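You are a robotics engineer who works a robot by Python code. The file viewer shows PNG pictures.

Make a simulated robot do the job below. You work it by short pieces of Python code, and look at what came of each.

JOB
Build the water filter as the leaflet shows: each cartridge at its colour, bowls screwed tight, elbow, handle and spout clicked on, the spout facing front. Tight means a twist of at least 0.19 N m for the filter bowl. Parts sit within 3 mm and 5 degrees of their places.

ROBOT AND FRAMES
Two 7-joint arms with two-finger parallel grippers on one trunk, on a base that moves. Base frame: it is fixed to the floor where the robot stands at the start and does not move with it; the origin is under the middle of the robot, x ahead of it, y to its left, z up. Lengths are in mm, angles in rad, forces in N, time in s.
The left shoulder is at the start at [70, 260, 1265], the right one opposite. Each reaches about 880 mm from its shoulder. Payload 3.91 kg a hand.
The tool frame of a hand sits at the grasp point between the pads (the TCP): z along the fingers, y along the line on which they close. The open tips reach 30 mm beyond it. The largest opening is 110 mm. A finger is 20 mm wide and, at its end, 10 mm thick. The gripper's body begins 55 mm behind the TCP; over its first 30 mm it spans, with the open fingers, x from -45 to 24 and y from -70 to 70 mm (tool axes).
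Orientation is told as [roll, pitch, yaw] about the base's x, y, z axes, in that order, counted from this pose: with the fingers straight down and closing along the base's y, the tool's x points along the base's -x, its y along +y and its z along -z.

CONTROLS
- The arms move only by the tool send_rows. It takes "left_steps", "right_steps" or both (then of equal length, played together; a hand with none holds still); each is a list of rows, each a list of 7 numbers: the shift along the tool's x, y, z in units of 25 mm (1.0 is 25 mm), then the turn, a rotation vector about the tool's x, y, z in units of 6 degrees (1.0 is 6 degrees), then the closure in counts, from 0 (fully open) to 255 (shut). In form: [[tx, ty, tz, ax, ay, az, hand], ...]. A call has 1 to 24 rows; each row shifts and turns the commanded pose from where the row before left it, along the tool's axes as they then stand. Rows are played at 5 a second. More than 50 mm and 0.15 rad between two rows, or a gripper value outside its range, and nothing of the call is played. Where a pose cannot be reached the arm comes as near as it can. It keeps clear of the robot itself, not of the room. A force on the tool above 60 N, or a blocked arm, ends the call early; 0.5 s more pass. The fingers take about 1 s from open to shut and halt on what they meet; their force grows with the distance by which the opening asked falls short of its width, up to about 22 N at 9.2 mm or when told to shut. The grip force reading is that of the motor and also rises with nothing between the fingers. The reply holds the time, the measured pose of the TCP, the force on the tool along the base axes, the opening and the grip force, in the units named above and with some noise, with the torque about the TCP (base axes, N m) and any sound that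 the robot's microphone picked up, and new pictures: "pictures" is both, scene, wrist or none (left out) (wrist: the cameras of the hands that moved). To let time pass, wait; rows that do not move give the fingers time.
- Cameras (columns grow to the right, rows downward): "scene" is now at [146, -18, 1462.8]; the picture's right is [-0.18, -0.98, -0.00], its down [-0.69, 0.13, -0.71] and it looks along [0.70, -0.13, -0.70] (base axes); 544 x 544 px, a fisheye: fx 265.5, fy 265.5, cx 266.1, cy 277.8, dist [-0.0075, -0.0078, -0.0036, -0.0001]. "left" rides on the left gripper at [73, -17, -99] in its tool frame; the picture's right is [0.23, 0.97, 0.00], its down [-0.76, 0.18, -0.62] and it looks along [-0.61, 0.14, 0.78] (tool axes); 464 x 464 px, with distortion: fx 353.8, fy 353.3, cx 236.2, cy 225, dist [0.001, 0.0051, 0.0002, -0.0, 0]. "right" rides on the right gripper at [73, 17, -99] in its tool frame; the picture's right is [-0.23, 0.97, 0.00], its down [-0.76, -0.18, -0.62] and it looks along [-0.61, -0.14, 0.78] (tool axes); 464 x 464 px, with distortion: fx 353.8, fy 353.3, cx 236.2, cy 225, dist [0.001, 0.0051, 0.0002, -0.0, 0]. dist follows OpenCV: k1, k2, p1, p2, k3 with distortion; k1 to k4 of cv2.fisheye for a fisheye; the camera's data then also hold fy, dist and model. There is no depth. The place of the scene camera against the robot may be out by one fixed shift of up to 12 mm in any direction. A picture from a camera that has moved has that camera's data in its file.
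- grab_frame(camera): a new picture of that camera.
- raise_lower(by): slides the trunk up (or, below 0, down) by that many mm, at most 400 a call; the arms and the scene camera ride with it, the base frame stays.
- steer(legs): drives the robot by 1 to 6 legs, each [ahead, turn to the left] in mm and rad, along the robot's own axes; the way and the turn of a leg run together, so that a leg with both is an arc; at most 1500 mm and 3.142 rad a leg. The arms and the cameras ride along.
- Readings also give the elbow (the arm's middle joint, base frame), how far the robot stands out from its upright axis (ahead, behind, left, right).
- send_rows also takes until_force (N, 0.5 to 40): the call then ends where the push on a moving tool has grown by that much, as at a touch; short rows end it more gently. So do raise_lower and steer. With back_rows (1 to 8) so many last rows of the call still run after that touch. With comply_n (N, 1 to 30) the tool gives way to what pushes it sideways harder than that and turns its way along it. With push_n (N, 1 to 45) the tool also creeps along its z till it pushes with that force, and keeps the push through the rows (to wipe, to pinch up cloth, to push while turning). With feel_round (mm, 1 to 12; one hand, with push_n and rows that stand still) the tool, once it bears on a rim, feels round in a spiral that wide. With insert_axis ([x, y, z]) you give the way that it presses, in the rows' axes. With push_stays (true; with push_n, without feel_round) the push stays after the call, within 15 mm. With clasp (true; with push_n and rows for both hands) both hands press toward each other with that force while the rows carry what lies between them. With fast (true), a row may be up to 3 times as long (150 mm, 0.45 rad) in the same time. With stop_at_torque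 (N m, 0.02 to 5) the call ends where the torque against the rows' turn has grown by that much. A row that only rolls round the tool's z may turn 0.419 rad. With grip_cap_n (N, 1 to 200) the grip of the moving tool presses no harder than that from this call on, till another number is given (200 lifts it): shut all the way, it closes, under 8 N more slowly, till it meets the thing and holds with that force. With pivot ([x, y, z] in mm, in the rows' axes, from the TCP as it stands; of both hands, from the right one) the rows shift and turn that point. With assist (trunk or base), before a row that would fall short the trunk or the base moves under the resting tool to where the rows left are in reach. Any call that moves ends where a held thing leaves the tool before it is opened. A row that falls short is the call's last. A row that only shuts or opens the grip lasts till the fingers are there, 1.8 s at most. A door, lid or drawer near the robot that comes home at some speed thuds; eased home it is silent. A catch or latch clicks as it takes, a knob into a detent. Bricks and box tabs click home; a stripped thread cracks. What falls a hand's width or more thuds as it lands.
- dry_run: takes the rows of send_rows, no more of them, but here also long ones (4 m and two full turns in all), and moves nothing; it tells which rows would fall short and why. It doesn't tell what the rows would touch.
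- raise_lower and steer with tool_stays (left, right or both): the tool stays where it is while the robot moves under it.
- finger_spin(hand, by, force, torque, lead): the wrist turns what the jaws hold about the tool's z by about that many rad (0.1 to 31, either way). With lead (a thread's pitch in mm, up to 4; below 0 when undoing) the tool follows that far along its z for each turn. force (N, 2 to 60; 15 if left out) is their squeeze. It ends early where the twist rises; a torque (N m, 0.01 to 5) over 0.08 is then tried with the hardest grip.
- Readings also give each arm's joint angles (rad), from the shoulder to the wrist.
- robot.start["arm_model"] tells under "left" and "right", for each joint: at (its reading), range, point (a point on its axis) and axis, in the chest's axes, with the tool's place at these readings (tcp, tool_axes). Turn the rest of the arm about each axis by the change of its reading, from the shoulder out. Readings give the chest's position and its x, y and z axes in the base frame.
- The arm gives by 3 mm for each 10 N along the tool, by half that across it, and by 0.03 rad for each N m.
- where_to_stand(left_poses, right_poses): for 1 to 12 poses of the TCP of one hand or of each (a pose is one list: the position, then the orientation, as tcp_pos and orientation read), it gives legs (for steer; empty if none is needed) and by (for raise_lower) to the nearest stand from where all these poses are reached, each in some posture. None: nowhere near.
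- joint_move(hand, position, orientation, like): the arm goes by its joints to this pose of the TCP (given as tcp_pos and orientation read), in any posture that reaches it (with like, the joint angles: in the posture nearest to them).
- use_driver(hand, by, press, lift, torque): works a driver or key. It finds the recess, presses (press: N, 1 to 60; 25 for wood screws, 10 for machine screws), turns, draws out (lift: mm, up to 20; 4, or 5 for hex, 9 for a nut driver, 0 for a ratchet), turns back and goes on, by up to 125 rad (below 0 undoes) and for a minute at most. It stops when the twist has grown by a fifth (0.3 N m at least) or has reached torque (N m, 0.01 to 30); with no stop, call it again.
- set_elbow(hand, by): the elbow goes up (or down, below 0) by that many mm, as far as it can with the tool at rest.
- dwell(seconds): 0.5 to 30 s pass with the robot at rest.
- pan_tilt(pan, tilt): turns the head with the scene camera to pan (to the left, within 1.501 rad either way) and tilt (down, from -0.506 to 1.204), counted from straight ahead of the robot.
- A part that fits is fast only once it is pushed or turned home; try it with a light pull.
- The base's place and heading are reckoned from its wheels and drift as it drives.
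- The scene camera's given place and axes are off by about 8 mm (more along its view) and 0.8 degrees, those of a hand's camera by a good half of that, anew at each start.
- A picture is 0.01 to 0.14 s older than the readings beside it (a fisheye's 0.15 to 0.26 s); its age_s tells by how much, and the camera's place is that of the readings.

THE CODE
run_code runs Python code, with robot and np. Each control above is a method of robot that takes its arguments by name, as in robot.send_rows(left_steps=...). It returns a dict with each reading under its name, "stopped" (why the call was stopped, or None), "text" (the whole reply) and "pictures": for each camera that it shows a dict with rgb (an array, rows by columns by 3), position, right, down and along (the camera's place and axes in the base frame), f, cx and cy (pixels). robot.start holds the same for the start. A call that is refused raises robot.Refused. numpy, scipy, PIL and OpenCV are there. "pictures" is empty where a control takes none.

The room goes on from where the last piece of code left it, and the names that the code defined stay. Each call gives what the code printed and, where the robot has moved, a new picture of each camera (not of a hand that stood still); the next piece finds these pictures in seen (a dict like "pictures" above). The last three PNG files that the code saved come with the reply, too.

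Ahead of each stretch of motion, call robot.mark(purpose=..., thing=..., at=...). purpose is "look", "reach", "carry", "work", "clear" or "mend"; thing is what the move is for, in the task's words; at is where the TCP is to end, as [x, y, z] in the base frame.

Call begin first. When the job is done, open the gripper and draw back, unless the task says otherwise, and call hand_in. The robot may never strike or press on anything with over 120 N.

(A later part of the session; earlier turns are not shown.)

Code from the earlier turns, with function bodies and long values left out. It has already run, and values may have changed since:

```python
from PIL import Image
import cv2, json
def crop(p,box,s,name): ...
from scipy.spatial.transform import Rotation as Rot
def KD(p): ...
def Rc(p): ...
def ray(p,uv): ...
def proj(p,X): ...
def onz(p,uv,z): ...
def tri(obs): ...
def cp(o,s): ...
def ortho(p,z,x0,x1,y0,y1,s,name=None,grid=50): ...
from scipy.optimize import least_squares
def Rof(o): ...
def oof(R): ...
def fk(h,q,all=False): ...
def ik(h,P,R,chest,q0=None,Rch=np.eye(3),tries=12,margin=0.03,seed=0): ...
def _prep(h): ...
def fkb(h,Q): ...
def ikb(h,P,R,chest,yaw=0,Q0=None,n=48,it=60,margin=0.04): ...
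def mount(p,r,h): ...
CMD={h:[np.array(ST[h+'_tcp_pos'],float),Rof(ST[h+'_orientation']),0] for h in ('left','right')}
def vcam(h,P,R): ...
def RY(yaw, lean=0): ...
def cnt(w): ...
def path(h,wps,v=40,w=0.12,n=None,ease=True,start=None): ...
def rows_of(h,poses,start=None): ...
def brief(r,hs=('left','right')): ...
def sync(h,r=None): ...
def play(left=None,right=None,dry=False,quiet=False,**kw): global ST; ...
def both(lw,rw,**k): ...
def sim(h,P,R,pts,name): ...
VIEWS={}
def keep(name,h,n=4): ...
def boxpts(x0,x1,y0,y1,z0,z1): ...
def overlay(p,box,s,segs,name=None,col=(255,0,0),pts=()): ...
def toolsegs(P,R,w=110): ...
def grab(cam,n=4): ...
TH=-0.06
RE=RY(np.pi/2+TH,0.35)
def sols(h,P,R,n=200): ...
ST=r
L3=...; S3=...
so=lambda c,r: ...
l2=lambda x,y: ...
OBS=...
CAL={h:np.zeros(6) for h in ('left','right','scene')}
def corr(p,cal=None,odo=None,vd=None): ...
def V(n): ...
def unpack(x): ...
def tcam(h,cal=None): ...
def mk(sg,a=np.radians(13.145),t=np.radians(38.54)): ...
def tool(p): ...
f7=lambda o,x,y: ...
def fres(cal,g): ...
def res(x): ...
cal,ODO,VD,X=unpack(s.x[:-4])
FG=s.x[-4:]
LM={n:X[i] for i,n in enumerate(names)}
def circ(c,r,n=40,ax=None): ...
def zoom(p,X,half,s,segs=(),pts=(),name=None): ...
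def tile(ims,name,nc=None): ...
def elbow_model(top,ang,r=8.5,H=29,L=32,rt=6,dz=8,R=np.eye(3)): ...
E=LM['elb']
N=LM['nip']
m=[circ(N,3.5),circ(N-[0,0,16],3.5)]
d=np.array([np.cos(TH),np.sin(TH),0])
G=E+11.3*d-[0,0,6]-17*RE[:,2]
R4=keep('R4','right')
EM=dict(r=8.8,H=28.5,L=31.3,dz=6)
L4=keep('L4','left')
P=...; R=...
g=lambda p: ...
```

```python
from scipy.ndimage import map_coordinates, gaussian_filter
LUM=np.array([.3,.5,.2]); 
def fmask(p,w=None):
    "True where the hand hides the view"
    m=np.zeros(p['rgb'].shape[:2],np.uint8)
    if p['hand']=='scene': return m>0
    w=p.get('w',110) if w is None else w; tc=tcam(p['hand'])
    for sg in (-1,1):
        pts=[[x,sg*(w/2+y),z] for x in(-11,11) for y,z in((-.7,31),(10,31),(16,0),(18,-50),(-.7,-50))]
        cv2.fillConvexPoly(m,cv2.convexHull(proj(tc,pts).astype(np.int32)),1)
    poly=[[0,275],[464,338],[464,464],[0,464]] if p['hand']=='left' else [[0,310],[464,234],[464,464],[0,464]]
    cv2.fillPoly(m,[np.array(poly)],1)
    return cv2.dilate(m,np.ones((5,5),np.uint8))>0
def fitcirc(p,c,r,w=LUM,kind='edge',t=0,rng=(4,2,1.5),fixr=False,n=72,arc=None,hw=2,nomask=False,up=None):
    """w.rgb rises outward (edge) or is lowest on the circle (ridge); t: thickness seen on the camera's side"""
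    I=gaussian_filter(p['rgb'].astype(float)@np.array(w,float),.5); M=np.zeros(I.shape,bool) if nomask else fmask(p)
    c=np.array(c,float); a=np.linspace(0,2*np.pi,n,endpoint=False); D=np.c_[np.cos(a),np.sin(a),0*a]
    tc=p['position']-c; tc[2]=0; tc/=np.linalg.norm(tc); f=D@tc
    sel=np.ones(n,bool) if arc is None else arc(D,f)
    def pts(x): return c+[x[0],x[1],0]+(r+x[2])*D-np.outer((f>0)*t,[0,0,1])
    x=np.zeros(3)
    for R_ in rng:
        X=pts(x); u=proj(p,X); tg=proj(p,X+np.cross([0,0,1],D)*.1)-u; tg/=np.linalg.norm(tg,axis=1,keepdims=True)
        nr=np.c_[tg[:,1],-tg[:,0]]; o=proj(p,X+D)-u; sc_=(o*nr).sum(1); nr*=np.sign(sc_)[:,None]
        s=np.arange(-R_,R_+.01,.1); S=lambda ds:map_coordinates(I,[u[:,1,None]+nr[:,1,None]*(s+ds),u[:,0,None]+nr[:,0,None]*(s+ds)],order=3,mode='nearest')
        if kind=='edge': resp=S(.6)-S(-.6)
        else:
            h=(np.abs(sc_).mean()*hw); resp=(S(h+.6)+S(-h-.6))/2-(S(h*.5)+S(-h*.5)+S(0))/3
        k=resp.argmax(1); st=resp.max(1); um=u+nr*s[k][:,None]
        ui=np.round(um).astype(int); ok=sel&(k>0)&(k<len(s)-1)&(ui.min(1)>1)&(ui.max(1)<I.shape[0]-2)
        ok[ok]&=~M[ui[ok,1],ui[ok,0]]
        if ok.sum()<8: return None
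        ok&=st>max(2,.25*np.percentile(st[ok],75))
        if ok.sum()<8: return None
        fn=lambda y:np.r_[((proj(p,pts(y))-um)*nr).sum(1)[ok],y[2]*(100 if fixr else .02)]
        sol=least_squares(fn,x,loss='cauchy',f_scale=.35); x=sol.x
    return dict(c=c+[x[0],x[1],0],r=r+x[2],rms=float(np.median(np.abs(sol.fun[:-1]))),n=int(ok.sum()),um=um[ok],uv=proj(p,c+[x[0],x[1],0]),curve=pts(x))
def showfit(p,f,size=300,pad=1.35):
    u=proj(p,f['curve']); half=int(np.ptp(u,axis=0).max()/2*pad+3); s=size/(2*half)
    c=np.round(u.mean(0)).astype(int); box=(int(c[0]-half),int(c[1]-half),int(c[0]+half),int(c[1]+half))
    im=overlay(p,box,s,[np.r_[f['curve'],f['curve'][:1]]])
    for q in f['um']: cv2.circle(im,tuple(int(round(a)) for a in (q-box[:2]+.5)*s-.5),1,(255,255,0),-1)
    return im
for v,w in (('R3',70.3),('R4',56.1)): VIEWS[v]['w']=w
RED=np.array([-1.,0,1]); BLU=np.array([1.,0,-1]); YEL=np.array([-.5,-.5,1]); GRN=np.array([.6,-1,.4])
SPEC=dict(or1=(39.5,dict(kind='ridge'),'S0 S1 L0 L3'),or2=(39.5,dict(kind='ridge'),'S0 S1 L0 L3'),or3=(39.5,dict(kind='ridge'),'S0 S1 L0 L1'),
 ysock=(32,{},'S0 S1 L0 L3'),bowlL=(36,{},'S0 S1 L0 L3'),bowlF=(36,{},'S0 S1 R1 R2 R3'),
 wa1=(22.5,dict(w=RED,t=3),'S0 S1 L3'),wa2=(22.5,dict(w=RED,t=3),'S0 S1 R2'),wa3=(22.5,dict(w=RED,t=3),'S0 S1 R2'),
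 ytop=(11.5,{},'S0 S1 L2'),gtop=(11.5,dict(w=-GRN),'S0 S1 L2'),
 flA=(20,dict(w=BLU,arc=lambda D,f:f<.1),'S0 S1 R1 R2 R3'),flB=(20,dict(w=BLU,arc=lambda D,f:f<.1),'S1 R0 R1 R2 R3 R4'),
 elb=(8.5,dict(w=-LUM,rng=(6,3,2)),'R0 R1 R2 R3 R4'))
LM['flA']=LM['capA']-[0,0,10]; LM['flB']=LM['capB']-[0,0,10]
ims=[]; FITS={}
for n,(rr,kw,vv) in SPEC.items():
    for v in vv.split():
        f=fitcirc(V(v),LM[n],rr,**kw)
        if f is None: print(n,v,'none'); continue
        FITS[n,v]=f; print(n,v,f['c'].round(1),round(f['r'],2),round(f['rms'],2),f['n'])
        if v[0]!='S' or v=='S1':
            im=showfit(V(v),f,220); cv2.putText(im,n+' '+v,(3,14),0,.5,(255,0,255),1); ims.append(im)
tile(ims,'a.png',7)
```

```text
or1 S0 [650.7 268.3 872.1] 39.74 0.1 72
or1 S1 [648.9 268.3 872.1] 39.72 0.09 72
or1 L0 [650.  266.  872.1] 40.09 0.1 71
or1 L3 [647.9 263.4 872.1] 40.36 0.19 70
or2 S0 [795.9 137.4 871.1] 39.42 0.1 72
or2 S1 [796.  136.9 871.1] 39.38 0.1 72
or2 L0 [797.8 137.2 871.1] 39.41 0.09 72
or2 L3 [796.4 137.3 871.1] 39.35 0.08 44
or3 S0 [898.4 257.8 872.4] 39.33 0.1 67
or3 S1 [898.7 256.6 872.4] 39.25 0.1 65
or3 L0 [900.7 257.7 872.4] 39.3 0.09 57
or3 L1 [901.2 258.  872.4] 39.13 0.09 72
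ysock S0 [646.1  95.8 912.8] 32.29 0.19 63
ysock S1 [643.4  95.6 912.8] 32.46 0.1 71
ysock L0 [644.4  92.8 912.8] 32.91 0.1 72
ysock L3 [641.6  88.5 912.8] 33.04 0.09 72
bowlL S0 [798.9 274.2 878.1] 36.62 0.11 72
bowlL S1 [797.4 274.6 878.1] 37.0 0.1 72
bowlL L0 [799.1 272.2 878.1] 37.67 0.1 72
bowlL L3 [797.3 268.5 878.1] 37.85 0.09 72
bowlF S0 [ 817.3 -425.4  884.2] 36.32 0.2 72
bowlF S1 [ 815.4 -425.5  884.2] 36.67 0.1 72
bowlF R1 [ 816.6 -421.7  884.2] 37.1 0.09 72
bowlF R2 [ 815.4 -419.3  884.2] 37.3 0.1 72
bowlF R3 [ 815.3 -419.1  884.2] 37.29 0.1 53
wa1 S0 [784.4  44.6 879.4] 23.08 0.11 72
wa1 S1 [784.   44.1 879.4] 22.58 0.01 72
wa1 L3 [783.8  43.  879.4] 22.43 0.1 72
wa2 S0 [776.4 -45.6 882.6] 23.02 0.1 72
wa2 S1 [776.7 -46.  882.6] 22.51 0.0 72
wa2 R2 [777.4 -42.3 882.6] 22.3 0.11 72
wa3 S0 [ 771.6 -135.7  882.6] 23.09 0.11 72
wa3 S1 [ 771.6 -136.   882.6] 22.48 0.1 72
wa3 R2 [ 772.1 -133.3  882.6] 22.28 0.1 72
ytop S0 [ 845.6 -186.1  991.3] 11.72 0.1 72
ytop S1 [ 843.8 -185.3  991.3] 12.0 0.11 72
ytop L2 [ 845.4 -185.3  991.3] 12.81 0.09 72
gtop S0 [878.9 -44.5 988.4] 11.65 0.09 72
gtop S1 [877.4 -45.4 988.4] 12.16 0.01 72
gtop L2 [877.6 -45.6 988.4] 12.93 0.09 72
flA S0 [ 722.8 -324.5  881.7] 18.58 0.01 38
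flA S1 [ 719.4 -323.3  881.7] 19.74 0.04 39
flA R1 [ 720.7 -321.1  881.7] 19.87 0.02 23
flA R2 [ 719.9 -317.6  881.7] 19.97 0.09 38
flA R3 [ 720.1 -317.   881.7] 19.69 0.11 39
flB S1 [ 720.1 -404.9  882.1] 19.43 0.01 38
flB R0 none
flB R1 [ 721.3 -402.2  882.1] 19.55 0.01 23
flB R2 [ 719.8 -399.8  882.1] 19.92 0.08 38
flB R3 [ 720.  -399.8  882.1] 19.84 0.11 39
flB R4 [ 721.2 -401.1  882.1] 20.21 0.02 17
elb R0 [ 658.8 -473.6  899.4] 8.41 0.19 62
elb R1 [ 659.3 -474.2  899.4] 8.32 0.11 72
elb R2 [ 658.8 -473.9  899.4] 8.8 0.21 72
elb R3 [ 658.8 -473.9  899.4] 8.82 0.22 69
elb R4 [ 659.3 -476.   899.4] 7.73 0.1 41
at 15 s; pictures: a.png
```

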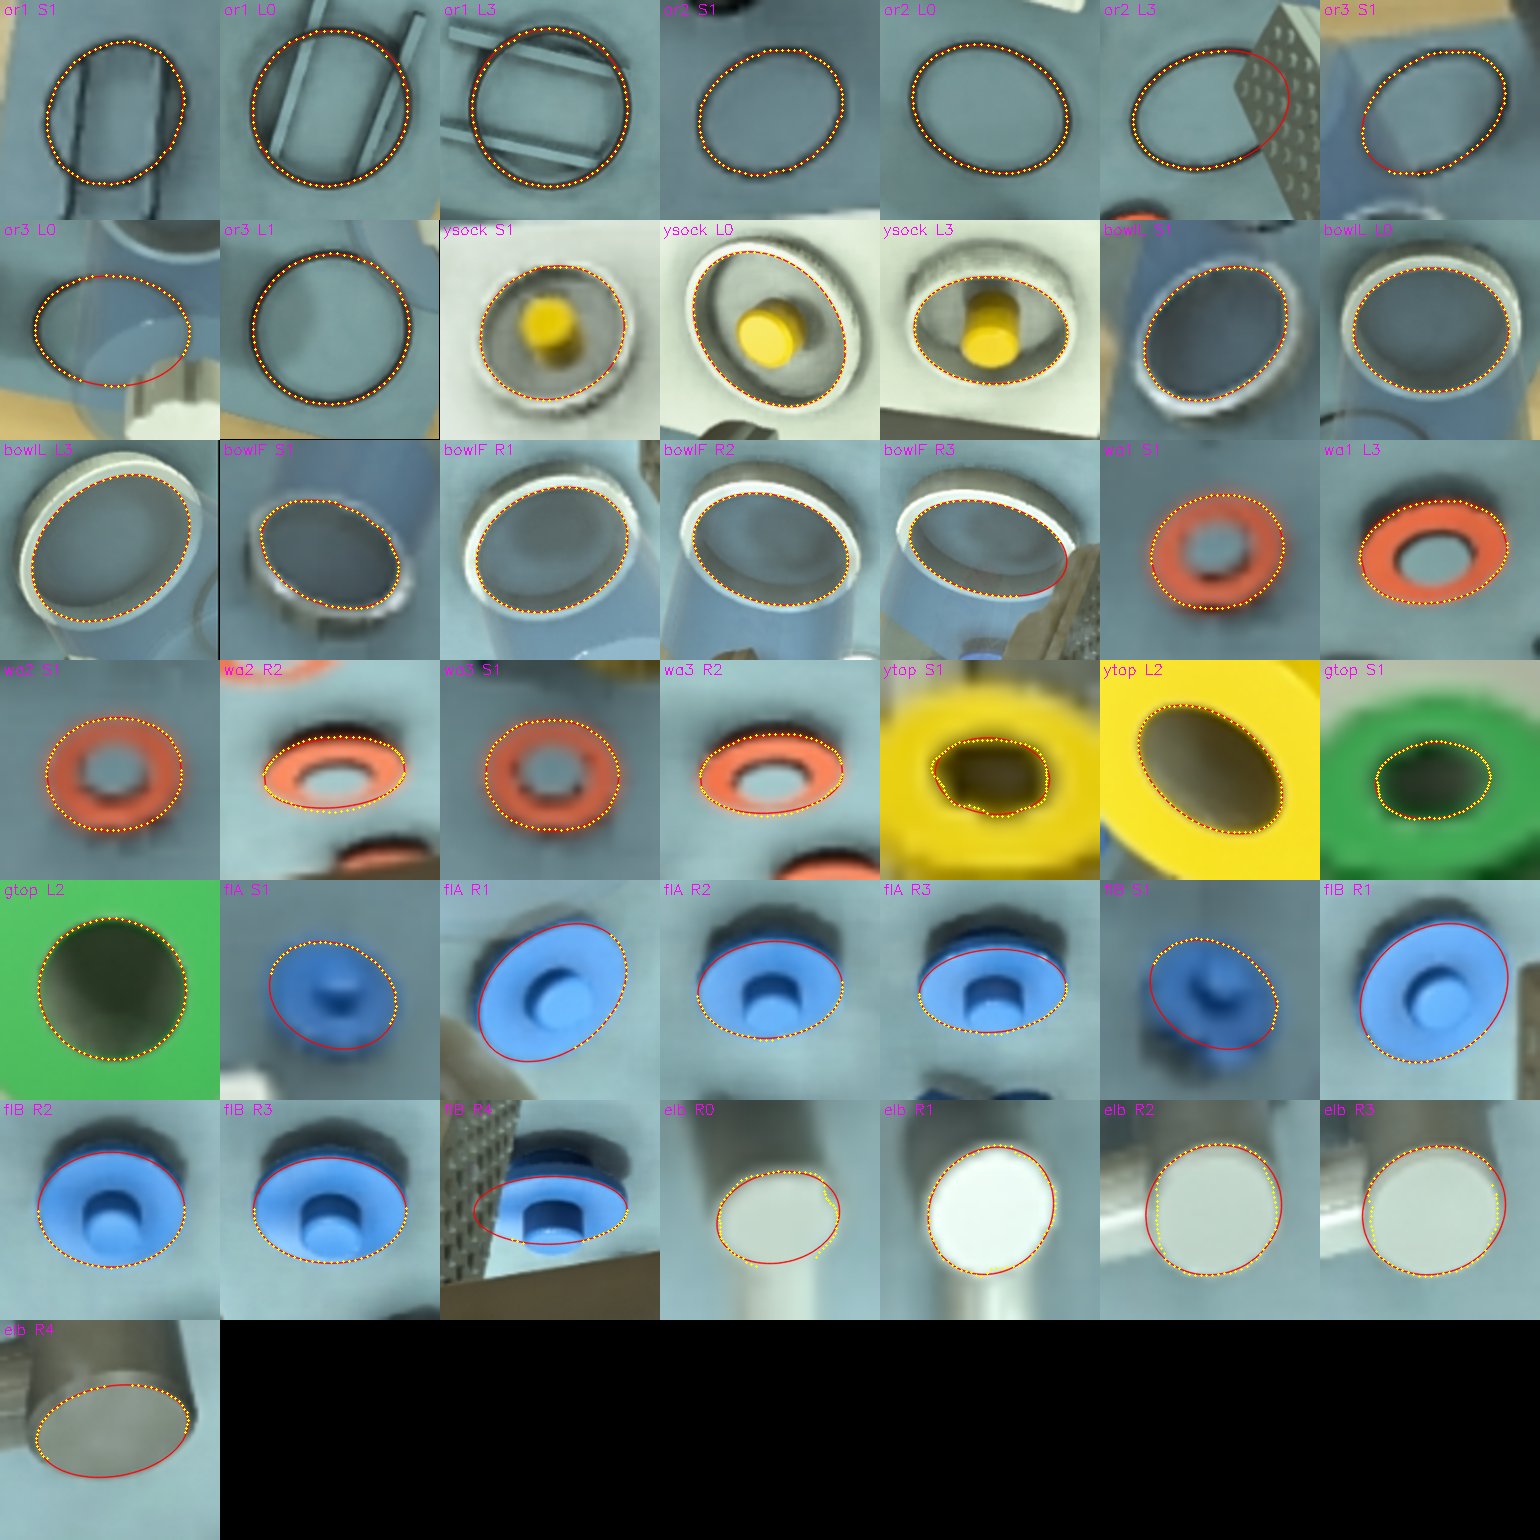

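```python
import inspect
from scipy.ndimage import spline_filter
def fitcirc(p,c,r,w=LUM,kind='edge',t=0,rng=(4,2,1.5),fixr=False,n=72,arc=None,hw=2,nomask=False):
    I=spline_filter(gaussian_filter(p['rgb'].astype(float)@np.array(w,float),.5)); M=np.zeros(I.shape,bool) if nomask else fmask(p)
    c=np.array(c,float); a=np.linspace(0,2*np.pi,n,endpoint=False); D=np.c_[np.cos(a),np.sin(a),0*a]
    tc=p['position']-c; tc[2]=0; tc/=np.linalg.norm(tc); f=D@tc
    sel=np.ones(n,bool) if arc is None else arc(D,f)
    def pts(x): return c+[x[0],x[1],0]+(r+x[2])*D-np.outer((f>0)*t,[0,0,1])
    x=np.zeros(3)
    for R_ in rng:
        X=pts(x); u=proj(p,X); tg=proj(p,X+np.cross([0,0,1],D)*.1)-u; tg/=np.linalg.norm(tg,axis=1,keepdims=True)
        nr=np.c_[tg[:,1],-tg[:,0]]; o=proj(p,X+D)-u; sc_=(o*nr).sum(1); nr*=np.sign(sc_)[:,None]
        s=np.arange(-R_,R_+.01,.1); S=lambda ds:map_coordinates(I,[u[:,1,None]+nr[:,1,None]*(s+ds),u[:,0,None]+nr[:,0,None]*(s+ds)],order=3,mode='mirror',prefilter=False)
        if kind=='edge': resp=S(.6)-S(-.6)
        else:
            h=(np.linalg.norm(o,axis=1).max()*hw); resp=(S(h+.6)+S(-h-.6))/2-(S(h*.7)+S(-h*.7)+S(0))/3
        k=resp.argmax(1); st=resp.max(1); kk=np.clip(k,1,len(s)-2); ii=np.arange(n)
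        y0,y1,y2=resp[ii,kk-1],resp[ii,kk],resp[ii,kk+1]; sub=np.clip(.5*(y0-y2)/np.minimum(y0-2*y1+y2,-1e-9),-1,1)*.1
        um=u+nr*(s[k]+sub)[:,None]
        ui=np.round(um).astype(int); ok=sel&(k>0)&(k<len(s)-1)&(ui.min(1)>1)&(ui.max(1)<I.shape[0]-2)
        ok[ok]&=~M[ui[ok,1],ui[ok,0]]
        if ok.sum()<8: return None
        ok&=st>max(2,.25*np.percentile(st[ok],75))
        if ok.sum()<8: return None
        fn=lambda y:np.r_[((proj(p,pts(y-1))-um)*nr).sum(1)[ok],(y[2]-1)*.02]
        if fixr:
            f2=lambda y:fn(np.r_[y,1]); sol=least_squares(f2,least_squares(f2,x[:2]+1,loss='soft_l1',f_scale=.5).x,loss='cauchy',f_scale=.35); x=np.r_[sol.x-1,0]
        else:
            sol=least_squares(fn,least_squares(fn,x+1,loss='soft_l1',f_scale=.5).x,loss='cauchy',f_scale=.35); x=sol.x-1
    cc=c+[x[0],x[1],0]
    return dict(c=cc,r=r+x[2],rms=float(np.median(np.abs(sol.fun[:-1]))),n=int(ok.sum()),um=um[ok],uv=proj(p,cc),curve=pts(x),ang=(r+x[2])/np.linalg.norm(cc-p['position']))
OB={}   # (name,view)->(uv,sigma)
RAD={}  # (name,view)->angular radius, for O-rings
for n,o in OBS.items():
    if n in('matFL','matFR','matBR','nip','hand','capA','capB','capC','ysp','gsp','ktop'):
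        for v,u in o.items(): OB[n,v]=(np.array(u),.6)
def addfit(n,v,r,sig=None,name=None,**kw):
    f=fitcirc(V(v),LM[n],r,**kw)
    if f is None: print(n,v,'no fit'); return None
    FITS[n,v]=f; OB[n,v]=(f['uv'],sig or (.2 if f['n']>55 else .5))
    if kw.get('kind')=='ridge' and f['n']>55: RAD[n,v]=f['ang']
    return f
LM['bowlN']=np.array([607,-360,884.]); LM['ksock']=np.array([634,-19,914.]); LM['gsock']=np.array([627,-131,914.])
SPEC.update(bowlN=(36,dict(rng=(6,3,2)),'S3 R2 R3'),ksock=(32,dict(rng=(5,3,2)),'S0 S1'),gsock=(32,dict(rng=(5,3,2)),'S0 S1'))
SPEC['elb']=(8,dict(w=-LUM,rng=(6,3,2)),'R0 R1 R2 R3 R4')
ZG=[('or2','or3'),('wa1','wa2','wa3'),('bowlL','bowlF','bowlN'),('ytop','gtop','ktop'),('flA','flB'),('capA','capB','capC'),('ysp','gsp'),('matFL','matFR','matBR'),('ysock','ksock','gsock')]
ZFIX={}
def BA(mix=0.,vt=.8,show=True):
    global ODO,FG,VD
    ns=sorted({n for n,v in OB}); vs=sorted({v for n,v in OB}); ix={n:i for i,n in enumerate(ns)}
    per={v:([ix[n] for n,w in OB if w==v],np.array([OB[n,w][0] for n,w in OB if w==v]),np.array([OB[n,w][1] for n,w in OB if w==v])[:,None],[(ix[n],a) for (n,w),a in RAD.items() if w==v]) for v in vs}
    off={v:(VIEWS[v]['tcp']-tool(VIEWS[v])[0] if 'tcp' in VIEWS[v] else np.zeros(3)) for v in vs}
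    H=('left','right','scene'); nv=len(vs); o0=26+6*nv
    def un(x): return {h:x[6*i:6*i+6] for i,h in enumerate(H)},x[18:21],x[21:25],x[25],{v:x[26+6*i:32+6*i] for i,v in enumerate(vs)},x[o0:].reshape(-1,3)
    def rv(x,v):
        cal,odo,g,ro,vd,X=un(x); p=corr(VIEWS[v],cal,odo if v in('S0','L0','R0') else None,vd[v]); ids,u,sg,ra=per[v]
        t=.3 if v[0]=='S' else vt
        return np.r_[((proj(p,X[ids])-u)/sg).ravel(),[(a-ro/np.linalg.norm(X[i]-p['position']))*p['f']/.15 for i,a in ra],(vd[v]-np.r_[mix*off[v],0,0,0])/[t,t,t,.8,.8,.8]]
    def rp(x):
        cal,odo,g,ro,vd,X=un(x)
        zz=[(X[ix[b],2]-X[ix[gr[0]],2])/.4 for gr in ([a for a in g_ if a in ix] for g_ in ZG) for b in gr[1:]]+[(X[ix[n],2]-z)/s_ for n,(z,s_) in ZFIX.items() if n in ix]
        return np.r_[cal['left']/[3,3,6,6,6,6],cal['right']/[3,3,6,6,6,6],cal['scene']/[9,9,9,10,10,10],odo/[3,3,5],fres(cal,g),zz]
    x=np.r_[CAL['left'],CAL['right'],CAL['scene'],ODO,FG,39.4,np.concatenate([VD.get(v,np.zeros(6)) for v in vs]),np.concatenate([LM[n] for n in ns])]
    for it in range(8):
        rs=[];Js=[]
        for k,v in enumerate(vs+[None]):
            fn=(lambda y:rv(y,v)) if v else rp; r0=fn(x); J=np.zeros((len(r0),len(x)))
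            hi=H.index(VIEWS[v]['hand']) if v else 0
            cols=(list(range(6*hi,6*hi+6))+[18,19,20,25]+list(range(26+6*k,32+6*k))+[o0+3*i+j for i in per[v][0] for j in range(3)]) if v else list(range(25))+list(range(o0+2,len(x),3))
            for c in cols: y=x.copy(); y[c]+=.01; J[:,c]=(fn(y)-r0)/.01
            rs.append(r0);Js.append(J)
        r=np.concatenate(rs);J=np.vstack(Js); w=(1+(r/2)**2)**-.5
        A=(J*w[:,None]).T@J+1e-4*np.eye(len(x)); dx=np.linalg.solve(A,-(J*w[:,None]).T@r); x=x+dx
        if np.abs(dx).max()<.02: break
    cal,ODO,FG,ro,vd,X=un(x); CAL.update(cal); VD.update(vd); sd=np.sqrt(np.diag(np.linalg.inv(A)))[o0:].reshape(-1,3)
    for n in ns: LM[n]=X[ix[n]]
    print('mix',mix,'cost',round(float((np.sqrt(1+(r/2)**2)*8-8).sum()),1),'n',len(r)-len(x),CAL,ODO,FG,'O-ring r',round(ro,2))
    if show:
        for n in (ns if show is True else show): print(n,X[ix[n]].round(1),sd[ix[n]].round(1),{v:round(float(np.linalg.norm(proj(V(v),X[ix[n]])-OB[m,v][0])),1) for m,v in OB if m==n})
        print({v:(vd[v][:3].round(1).tolist(),off[v].round(1).tolist()) for v in vs[-40:] if v[0]!='S'}) if show is True else None
for rep in range(2):
    for n,(rr,kw,vv) in SPEC.items():
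        for v in vv.split(): addfit(n,v,rr,sig=.6 if n in('elb','flA','flB') or (n[:2]=='wa' and v[0]=='R') else None,**kw)
    BA(show=False)
BA(mix=1,show=False,vt=.4); BA(mix=0,show=False,vt=.4); BA(mix=.5)
```

```text
flB R0 no fit
mix 0.0 cost 71.5 n 163 {'left': array([-0.75, -0.56,  9.31, -3.53,  6.27,  4.25]), 'right': array([ -1.23,   2.66,  -2.53, -11.47,  -7.26,  -6.08]), 'scene': array([-0.19,  3.  ,  4.68, -0.87,  1.52,  1.63])} [-1.23 -0.37  3.64] [ 0.07 -0.08  0.82 -0.56] O-ring r 39.28
flB R0 no fit
mix 0.0 cost 71.9 n 163 {'left': array([-0.76, -0.57,  9.32, -3.55,  6.34,  4.26]), 'right': array([ -1.23,   2.65,  -2.52, -11.49,  -7.23,  -6.08]), 'scene': array([-0.15,  2.94,  4.68, -0.93,  1.45,  1.61])} [-1.22 -0.39  3.64] [ 0.07 -0.08  0.82 -0.55] O-ring r 39.26
mix 1 cost 81.9 n 163 {'left': array([-1.02, -0.85,  9.99, -2.89,  8.12,  4.33]), 'right': array([ -1.81,   2.39,  -1.84, -10.93,  -3.93,  -4.58]), 'scene': array([-1.73,  3.92,  5.85, -0.59,  2.05,  0.75])} [-1.37 -0.32  3.79] [ 0.1  -0.11  0.71 -0.09] O-ring r 39.21
mix 0 cost 77.3 n 163 {'left': array([-0.83, -0.48,  8.93, -4.07,  6.76,  4.64]), 'right': array([ -1.26,   2.75,  -2.97, -11.97,  -7.08,  -5.97]), 'scene': array([-0.1 ,  2.87,  4.25, -0.61,  1.34,  1.69])} [-1.34 -0.64  4.02] [ 0.09 -0.06  0.89 -0.78] O-ring r 39.26
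mix 0.5 cost 71.2 n 163 {'left': array([-0.81, -0.67,  9.61, -3.31,  6.69,  4.08]), 'right': array([ -1.44,   2.56,  -2.21, -11.23,  -6.04,  -5.66]), 'scene': array([-0.87,  3.28,  5.13, -0.86,  1.8 ,  1.17])} [-1.18 -0.27  3.57] [ 0.07 -0.09  0.76 -0.37] O-ring r 39.24
bowlF [ 815.  -421.8  885.7] [0.6 0.7 1.1] {'S0': 0.1, 'S1': 0.1, 'R1': 0.1, 'R2': 0.1, 'R3': 0.2}
bowlL [793.5 271.7 885.6] [0.7 0.6 1. ] {'S0': 0.1, 'S1': 0.1, 'L0': 0.0, 'L3': 0.0}
bowlN [ 611.7 -355.6  885.4] [0.5 0.8 1.1] {'S3': 0.1, 'R2': 0.0, 'R3': 0.2}
capA [ 719.9 -320.4  889.5] [0.7 0.9 1.2] {'S0': 0.4, 'S1': 0.8, 'R1': 0.2, 'R2': 0.3, 'R3': 0.5}
capB [ 720.2 -401.3  889.6] [0.6 0.8 1.2] {'S1': 0.2, 'R0': 0.2, 'R1': 0.3, 'R2': 0.4, 'R3': 0.7}
capC [ 891.4 -319.4  889.4] [1.3 1.5 1.2] {'S1': 0.6, 'L2': 0.2}
elb [ 659.1 -473.8  898. ] [0.5 0.8 1.1] {'R0': 0.3, 'R1': 0.2, 'R2': 0.3, 'R3': 0.4, 'R4': 0.3}
flA [ 720.  -320.7  882.9] [0.7 0.9 1.1] {'S0': 0.4, 'S1': 0.2, 'R1': 0.3, 'R2': 0.1, 'R3': 0.3}
flB [ 720.3 -402.   882.8] [0.6 0.8 1.1] {'S1': 0.0, 'R1': 0.1, 'R2': 0.3, 'R3': 0.3, 'R4': 0.5}
gsock [ 628.5 -127.4  920.2] [0.8 0.9 1.2] {'S0': 0.0, 'S1': 0.0}
gsp [ 628.7 -128.3  926.9] [1.  1.2 1.3] {'S0': 0.6, 'S1': 0.6, 'R2': 0.6}
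gtop [875.  -43.3 991.4] [1.4 0.6 1.6] {'S0': 0.1, 'S1': 0.1, 'L2': 0.0}
hand [ 735.9 -233.9  888.2] [0.8 1.3 1.3] {'S0': 0.1, 'S1': 0.4, 'R2': 0.3, 'R3': 0.1}
ksock [635.  -15.4 920.2] [0.7 0.8 1.2] {'S0': 0.0, 'S1': 0.0}
ktop [895.  163.4 991.4] [1.1 0.8 1.6] {'S0': 0.3, 'L1': 0.1}
matBR [ 916.8 -531.2  867.8] [2.2 1.2 2.1] {'S1': 0.8, 'R1': 0.4}
matFL [567.5 346.5 867.8] [0.9 1.2 2. ] {'S0': 0.5, 'L0': 0.2, 'S1': 0.3}
matFR [ 517.2 -510.1  867.8] [1.4 1.1 2.1] {'S0': 0.7, 'R0': 0.5, 'S1': 0.5}
nip [689.8 161.  919. ] [0.8 0.8 1.5] {'S0': 0.1, 'L0': 0.2, 'S1': 0.3, 'L3': 0.1}
or1 [647.5 266.1 879.7] [0.6 0.6 1.2] {'S0': 0.1, 'S1': 0.1, 'L0': 0.1, 'L3': 0.0}
or2 [796.8 138.2 872.1] [0.7 0.7 1.2] {'S0': 0.1, 'S1': 0.0, 'L0': 0.0, 'L3': 0.1}
or3 [900.6 258.3 872. ] [0.9 0.7 1.2] {'S0': 0.0, 'S1': 0.1, 'L0': 0.1, 'L1': 0.0}
wa1 [783.4  45.7 881.7] [0.7 0.7 1.1] {'S0': 0.0, 'S1': 0.1, 'L3': 0.1}
wa2 [778.5 -44.  881.8] [0.8 0.7 1.2] {'S0': 0.0, 'S1': 0.0, 'R2': 0.1}
wa3 [ 773.3 -134.1  881.7] [0.8 0.7 1.2] {'S0': 0.0, 'S1': 0.0, 'R2': 0.1}
ysock [641.6  96.2 920.2] [0.6 0.7 1.1] {'S0': 0.1, 'S1': 0.1, 'L0': 0.1, 'L3': 0.1}
ysp [641.4  96.3 926.8] [0.7 0.8 1.3] {'S0': 0.4, 'L0': 0.4, 'S1': 1.0, 'L3': 0.4}
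ytop [ 844.7 -183.6  991.4] [1.2 1.  1.6] {'S0': 0.2, 'S1': 0.2, 'L2': 0.0}
{'L0': ([-0.6, 0.2, -0.3], [0.0, 0.0, 0.0]), 'L1': ([0.0, 0.1, 0.1], [0.0, 0.0, 0.0]), 'L2': ([-0.0, 1.1, -0.4], [0.5, 2.4, -0.7]), 'L3': ([-0.1, -0.0, 0.3], [-1.0, 0.2, -0.0]), 'R0': ([0.6, -0.2, 0.4], [0.0, 0.0, 0.0]), 'R1': ([0.0, 0.3, 0.3], [0.0, 0.0, 0.0]), 'R2': ([0.5, 0.4, -0.0], [1.3, 0.9, 0.7]), 'R3': ([0.2, -0.9, 0.0], [0.3, -1.4, 0.6]), 'R4': ([-0.3, 0.4, -0.1], [-0.4, 0.6, 0.0])}
at 15 s; pictures: none, as the robot has not moved
```

```python
def keep(name,h,n=4):
    p=grab(h,n); p['hand']=h
    VIEWS[name]=p
    if h!='scene':
        p['tcp']=np.array(ST[h+'_tcp_pos']); p['R']=Rof(ST[h+'_orientation']); p['cmd']=[np.copy(c) for c in CMD[h]]; p['w']=ST[h+'_width']
        VD[name]=np.r_[.5*(p['tcp']-tool(p)[0]),0,0,0]
    return p
def TP(v):
    P,R=tool(VIEWS[v]); d=VD[v]; return P+d[:3],Rot.from_rotvec(d[3:]*1e-3).as_matrix()@R
def grip(h,g,n=1,**kw): return play(**{h:[(CMD[h][0],CMD[h][1],g)]*n},**kw)
TH=-0.0585; E=LM['elb']
r=grip('right',cnt(26))
R5=keep('R5','right'); P,R=TP('R5'); print(P)
EM=dict(r=8.8,H=28,L=31.3,dz=6)
_=zoom(V('R5'),E+[10,0,-10],90,6,elbow_model(E,TH,**EM),name='a.png')
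```

```text
right tcp [670.0, -481.0, 908.6] ori [-0.001, -0.349, 1.51] err [-0.7  0.4 -0.8] F [0.1, -0.1, 0.1] M [0.0, 0.04, 0.02] w 39.9 gf 21.9 q [ 1.73  1.22 -2.19  1.66 -0.93  0.32  0.52]
t 15.8 chest [225.4, -0.1, 1260.4] stopped: None ["right joints allow a turn about the tool's z of: [2.443, -3.491]"]
[ 669.5  -481.15  908.65]
at 16 s; pictures: scene, right, a.png
```

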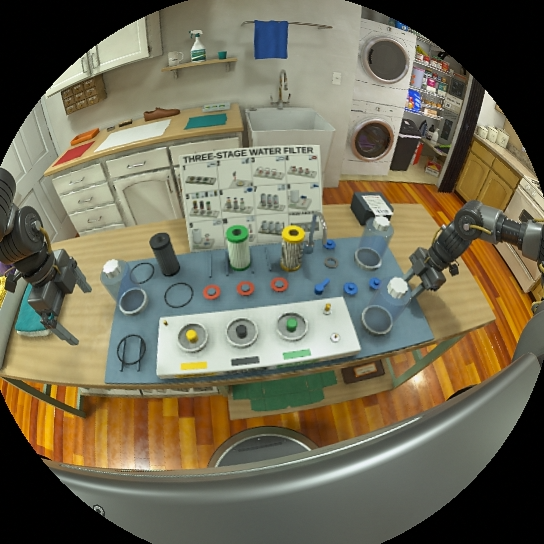

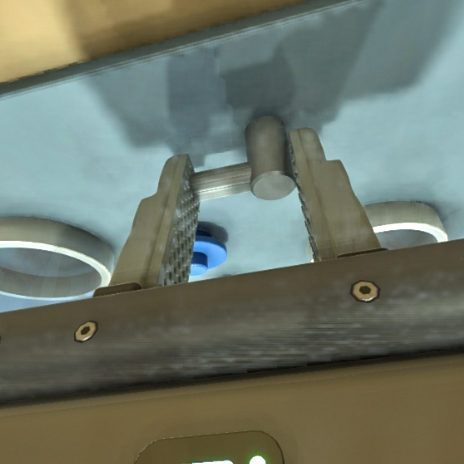

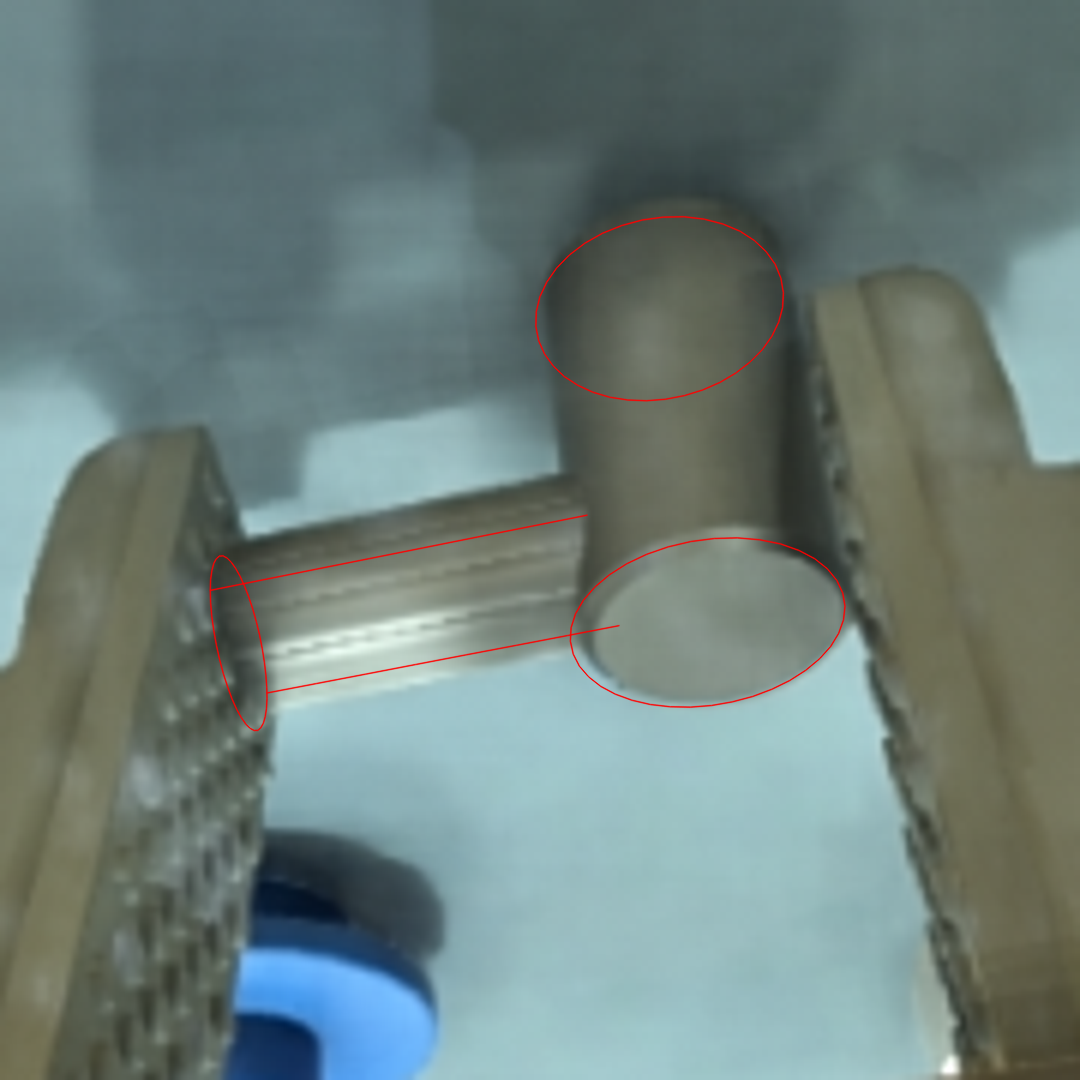

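```python
OFF=np.array([-11.1,6.7,-38.7]); N=LM['nip']; T=N+[0,0,12]-OFF
robot.mark(purpose='carry',thing='elbow',at=list(N-[0,0,14]-OFF))
pp=path('right',[([672,-487,960],),([682,-480,1070],),([695,-400,1110],),([700,-250,1105],),([701,60,1030],),(T+[0,-8,22],),(T,)],v=44)
play(right=pp,dry=True)
r=play(right=pp)
R6=keep('R6','right'); L6=keep('L6','left'); S6=keep('S6','scene'); P,R=TP('R6'); print(P,T)
B=P+OFF; m=elbow_model(B+[0,0,28],TH,**EM)+[circ(N,3.0),circ(N-[0,0,14],4)]
tile([zoom(V('R6'),N+[5,0,12],80,5,m),zoom(V('L6'),N+[5,0,12],40,10,m)],'a.png')
```

```text
right 22 rows; every row is in reach
right tcp [703.7, 153.0, 967.6] ori [-0.001, -0.349, 1.51] err [ 2.8 -1.3 -2.1] F [0.6, -1.1, -0.8] M [0.01, -0.03, 0.0] w 40.2 gf 21.6 q [ 1.65 -0.18 -1.87  1.42 -0.92  0.08  1.71]
t 20.7 chest [225.9, -0.9, 1266.2] stopped: None ["right joints allow a turn about the tool's z of: [1.571, -2.967]"]
[702.85 153.38 968.09] [700.94 154.32 969.66]
at 21 s; pictures: scene, right, a.png
```

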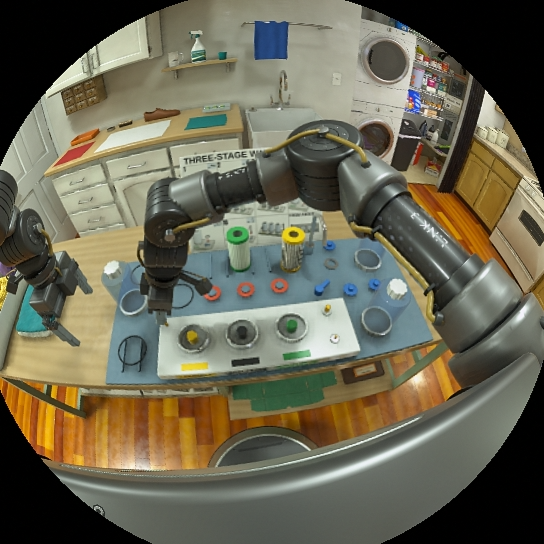

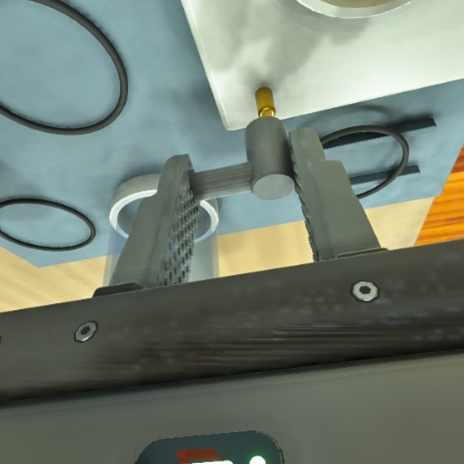

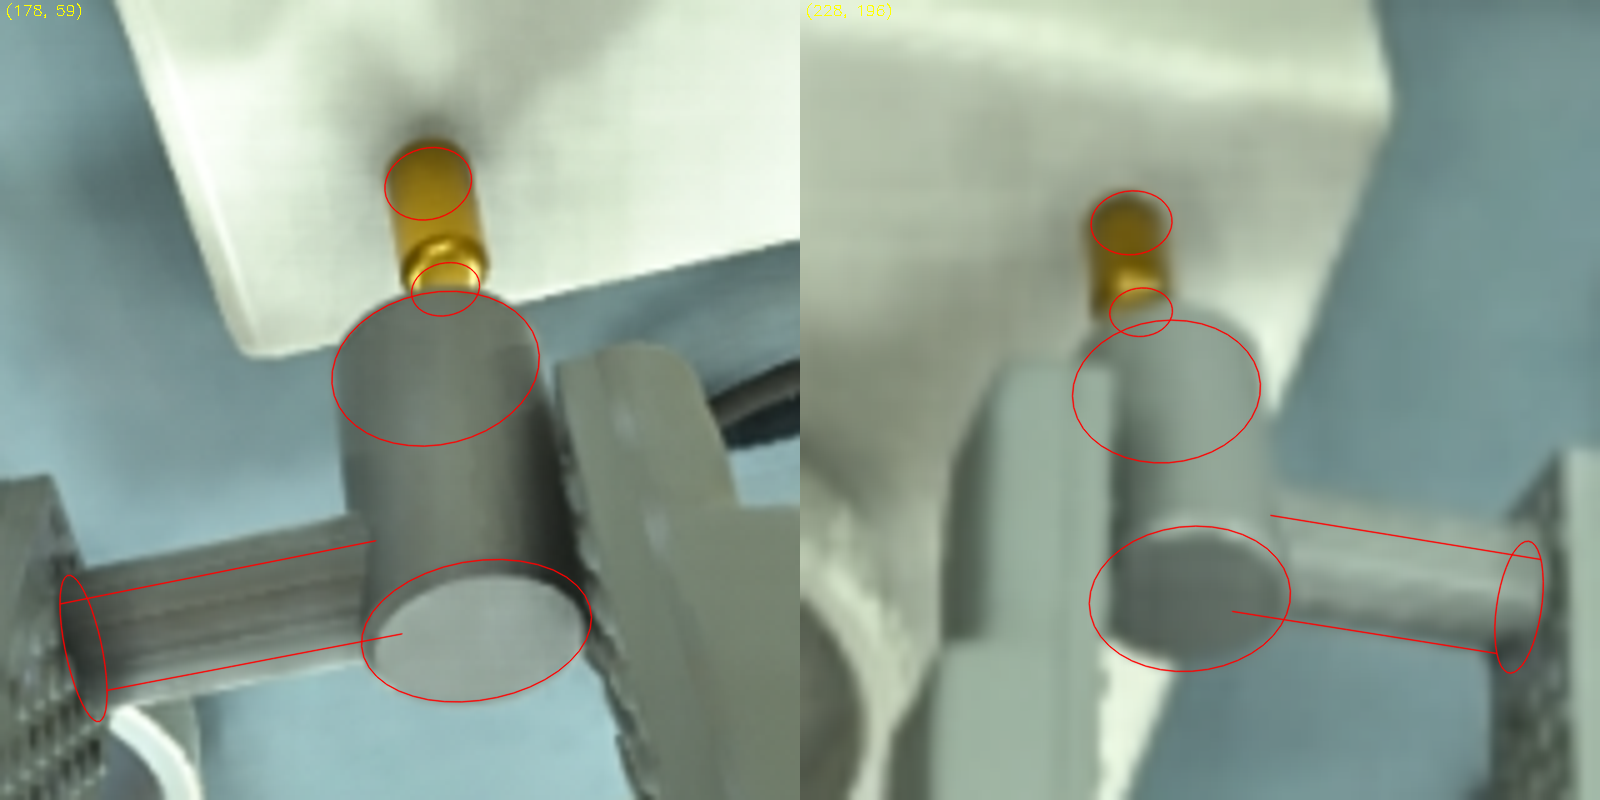

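```python
def rel(h,d,n=1,g=None,R=None):
    P,R0,g0=CMD[h]; return [(P+np.array(d,float)*(i+1)/n,R0 if R is None else R,g0 if g is None else g) for i in range(n)]
r=play(right=rel('right',[-2.2,0.7,-7],2),until_force=5)
R7=keep('R7','right'); L7=keep('L7','left'); P,R=TP('R7'); print(P,P+OFF-N)
EM['H']=29.5; B=P+OFF; m=elbow_model(B+[0,0,28.3],TH,**EM)+[circ(N-[0,0,14],4)]
tile([zoom(V('R7'),N+[5,0,8],50,8,m),zoom(V('L7'),N+[5,0,8],28,14,m)],'a.png')
```

```text
right tcp [699.0, 155.6, 961.1] ori [0.0, -0.346, 1.512] err [ 0.3  0.6 -1.6] F [0.1, 0.1, -0.1] M [-0.06, 0.0, -0.03] w 40.2 gf 21.6 q [ 1.64 -0.19 -1.88  1.42 -0.92  0.06  1.71]
t 21.5 chest [225.9, 0.7, 1266.6] stopped: None ["right joints allow a turn about the tool's z of: [1.571, -2.793]"]
[699.46 155.29 961.53] [-1.48  0.97  3.87]
at 22 s; pictures: scene, right, a.png
```

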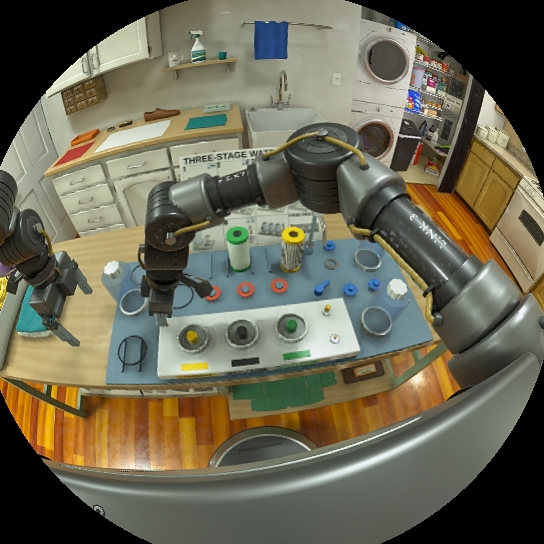

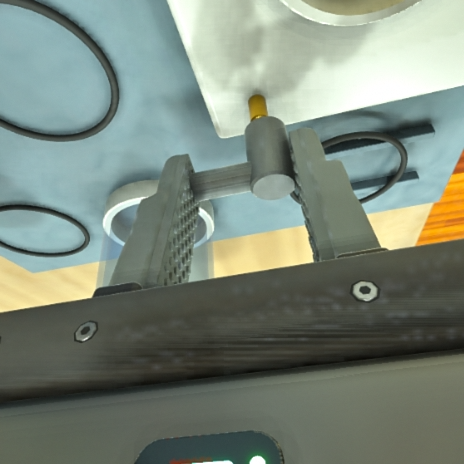

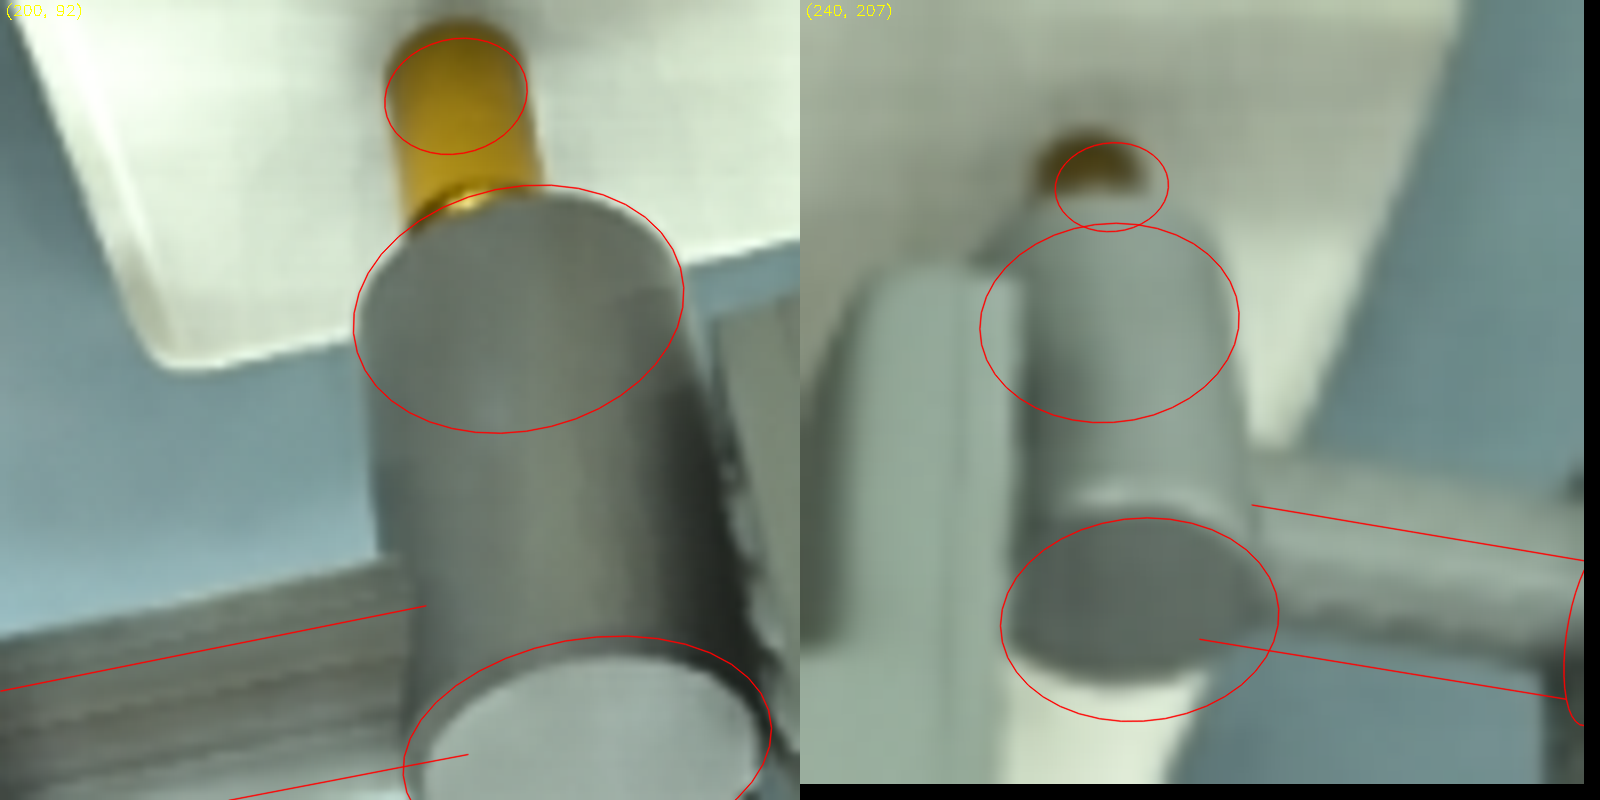

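```python
robot.mark(purpose='work',thing='elbow',at=list(N-[0,0,14]-OFF))
P0=CMD['right'][0].copy(); RR=CMD['right'][1]; g=CMD['right'][2]
pp=[(P0+[1.2,-1.3,-z],RR,g) for z in (1,3,6,9,12,15,18,21)]
r=play(right=pp,until_force=8)
R8=keep('R8','right'); P,R=TP('R8'); print(P,P+OFF-N)
B=P+OFF; m=elbow_model(B+[0,0,28.3],TH,**EM)+[circ(N-[0,0,14],4)]
L8=keep('L8','left'); tile([zoom(V('R8'),N+[5,0,0],50,8,m),zoom(V('L8'),N+[5,0,0],28,14,m)],'a.png')
```

```text
right tcp [700.4, 153.2, 957.4] ori [-0.002, -0.346, 1.512] err [ 0.5 -0.5 15.7] F [0.1, -0.6, -0.3] M [-0.02, -0.04, 0.0] w 40.2 gf 21.9 q [ 1.62 -0.19 -1.88  1.42 -0.92  0.06  1.7 ]
t 23.0 chest [225.0, -0.6, 1265.9] stopped: stopped in row 5 (right hand): the force on the tool changed by as much as was asked; the commanded pose now lies on the row's line, as far along as the tool got ["right joints allow a turn about the tool's z of: [1.571, -2.967]", "stopped in row 5 (right hand): the force on the tool changed by as much as was asked; the commanded pose now lies on the row's line, as far along as the tool got"]
[700.13 153.54 957.46] [-0.82 -0.78 -0.2 ]
at 23 s; pictures: scene, right, a.png
```

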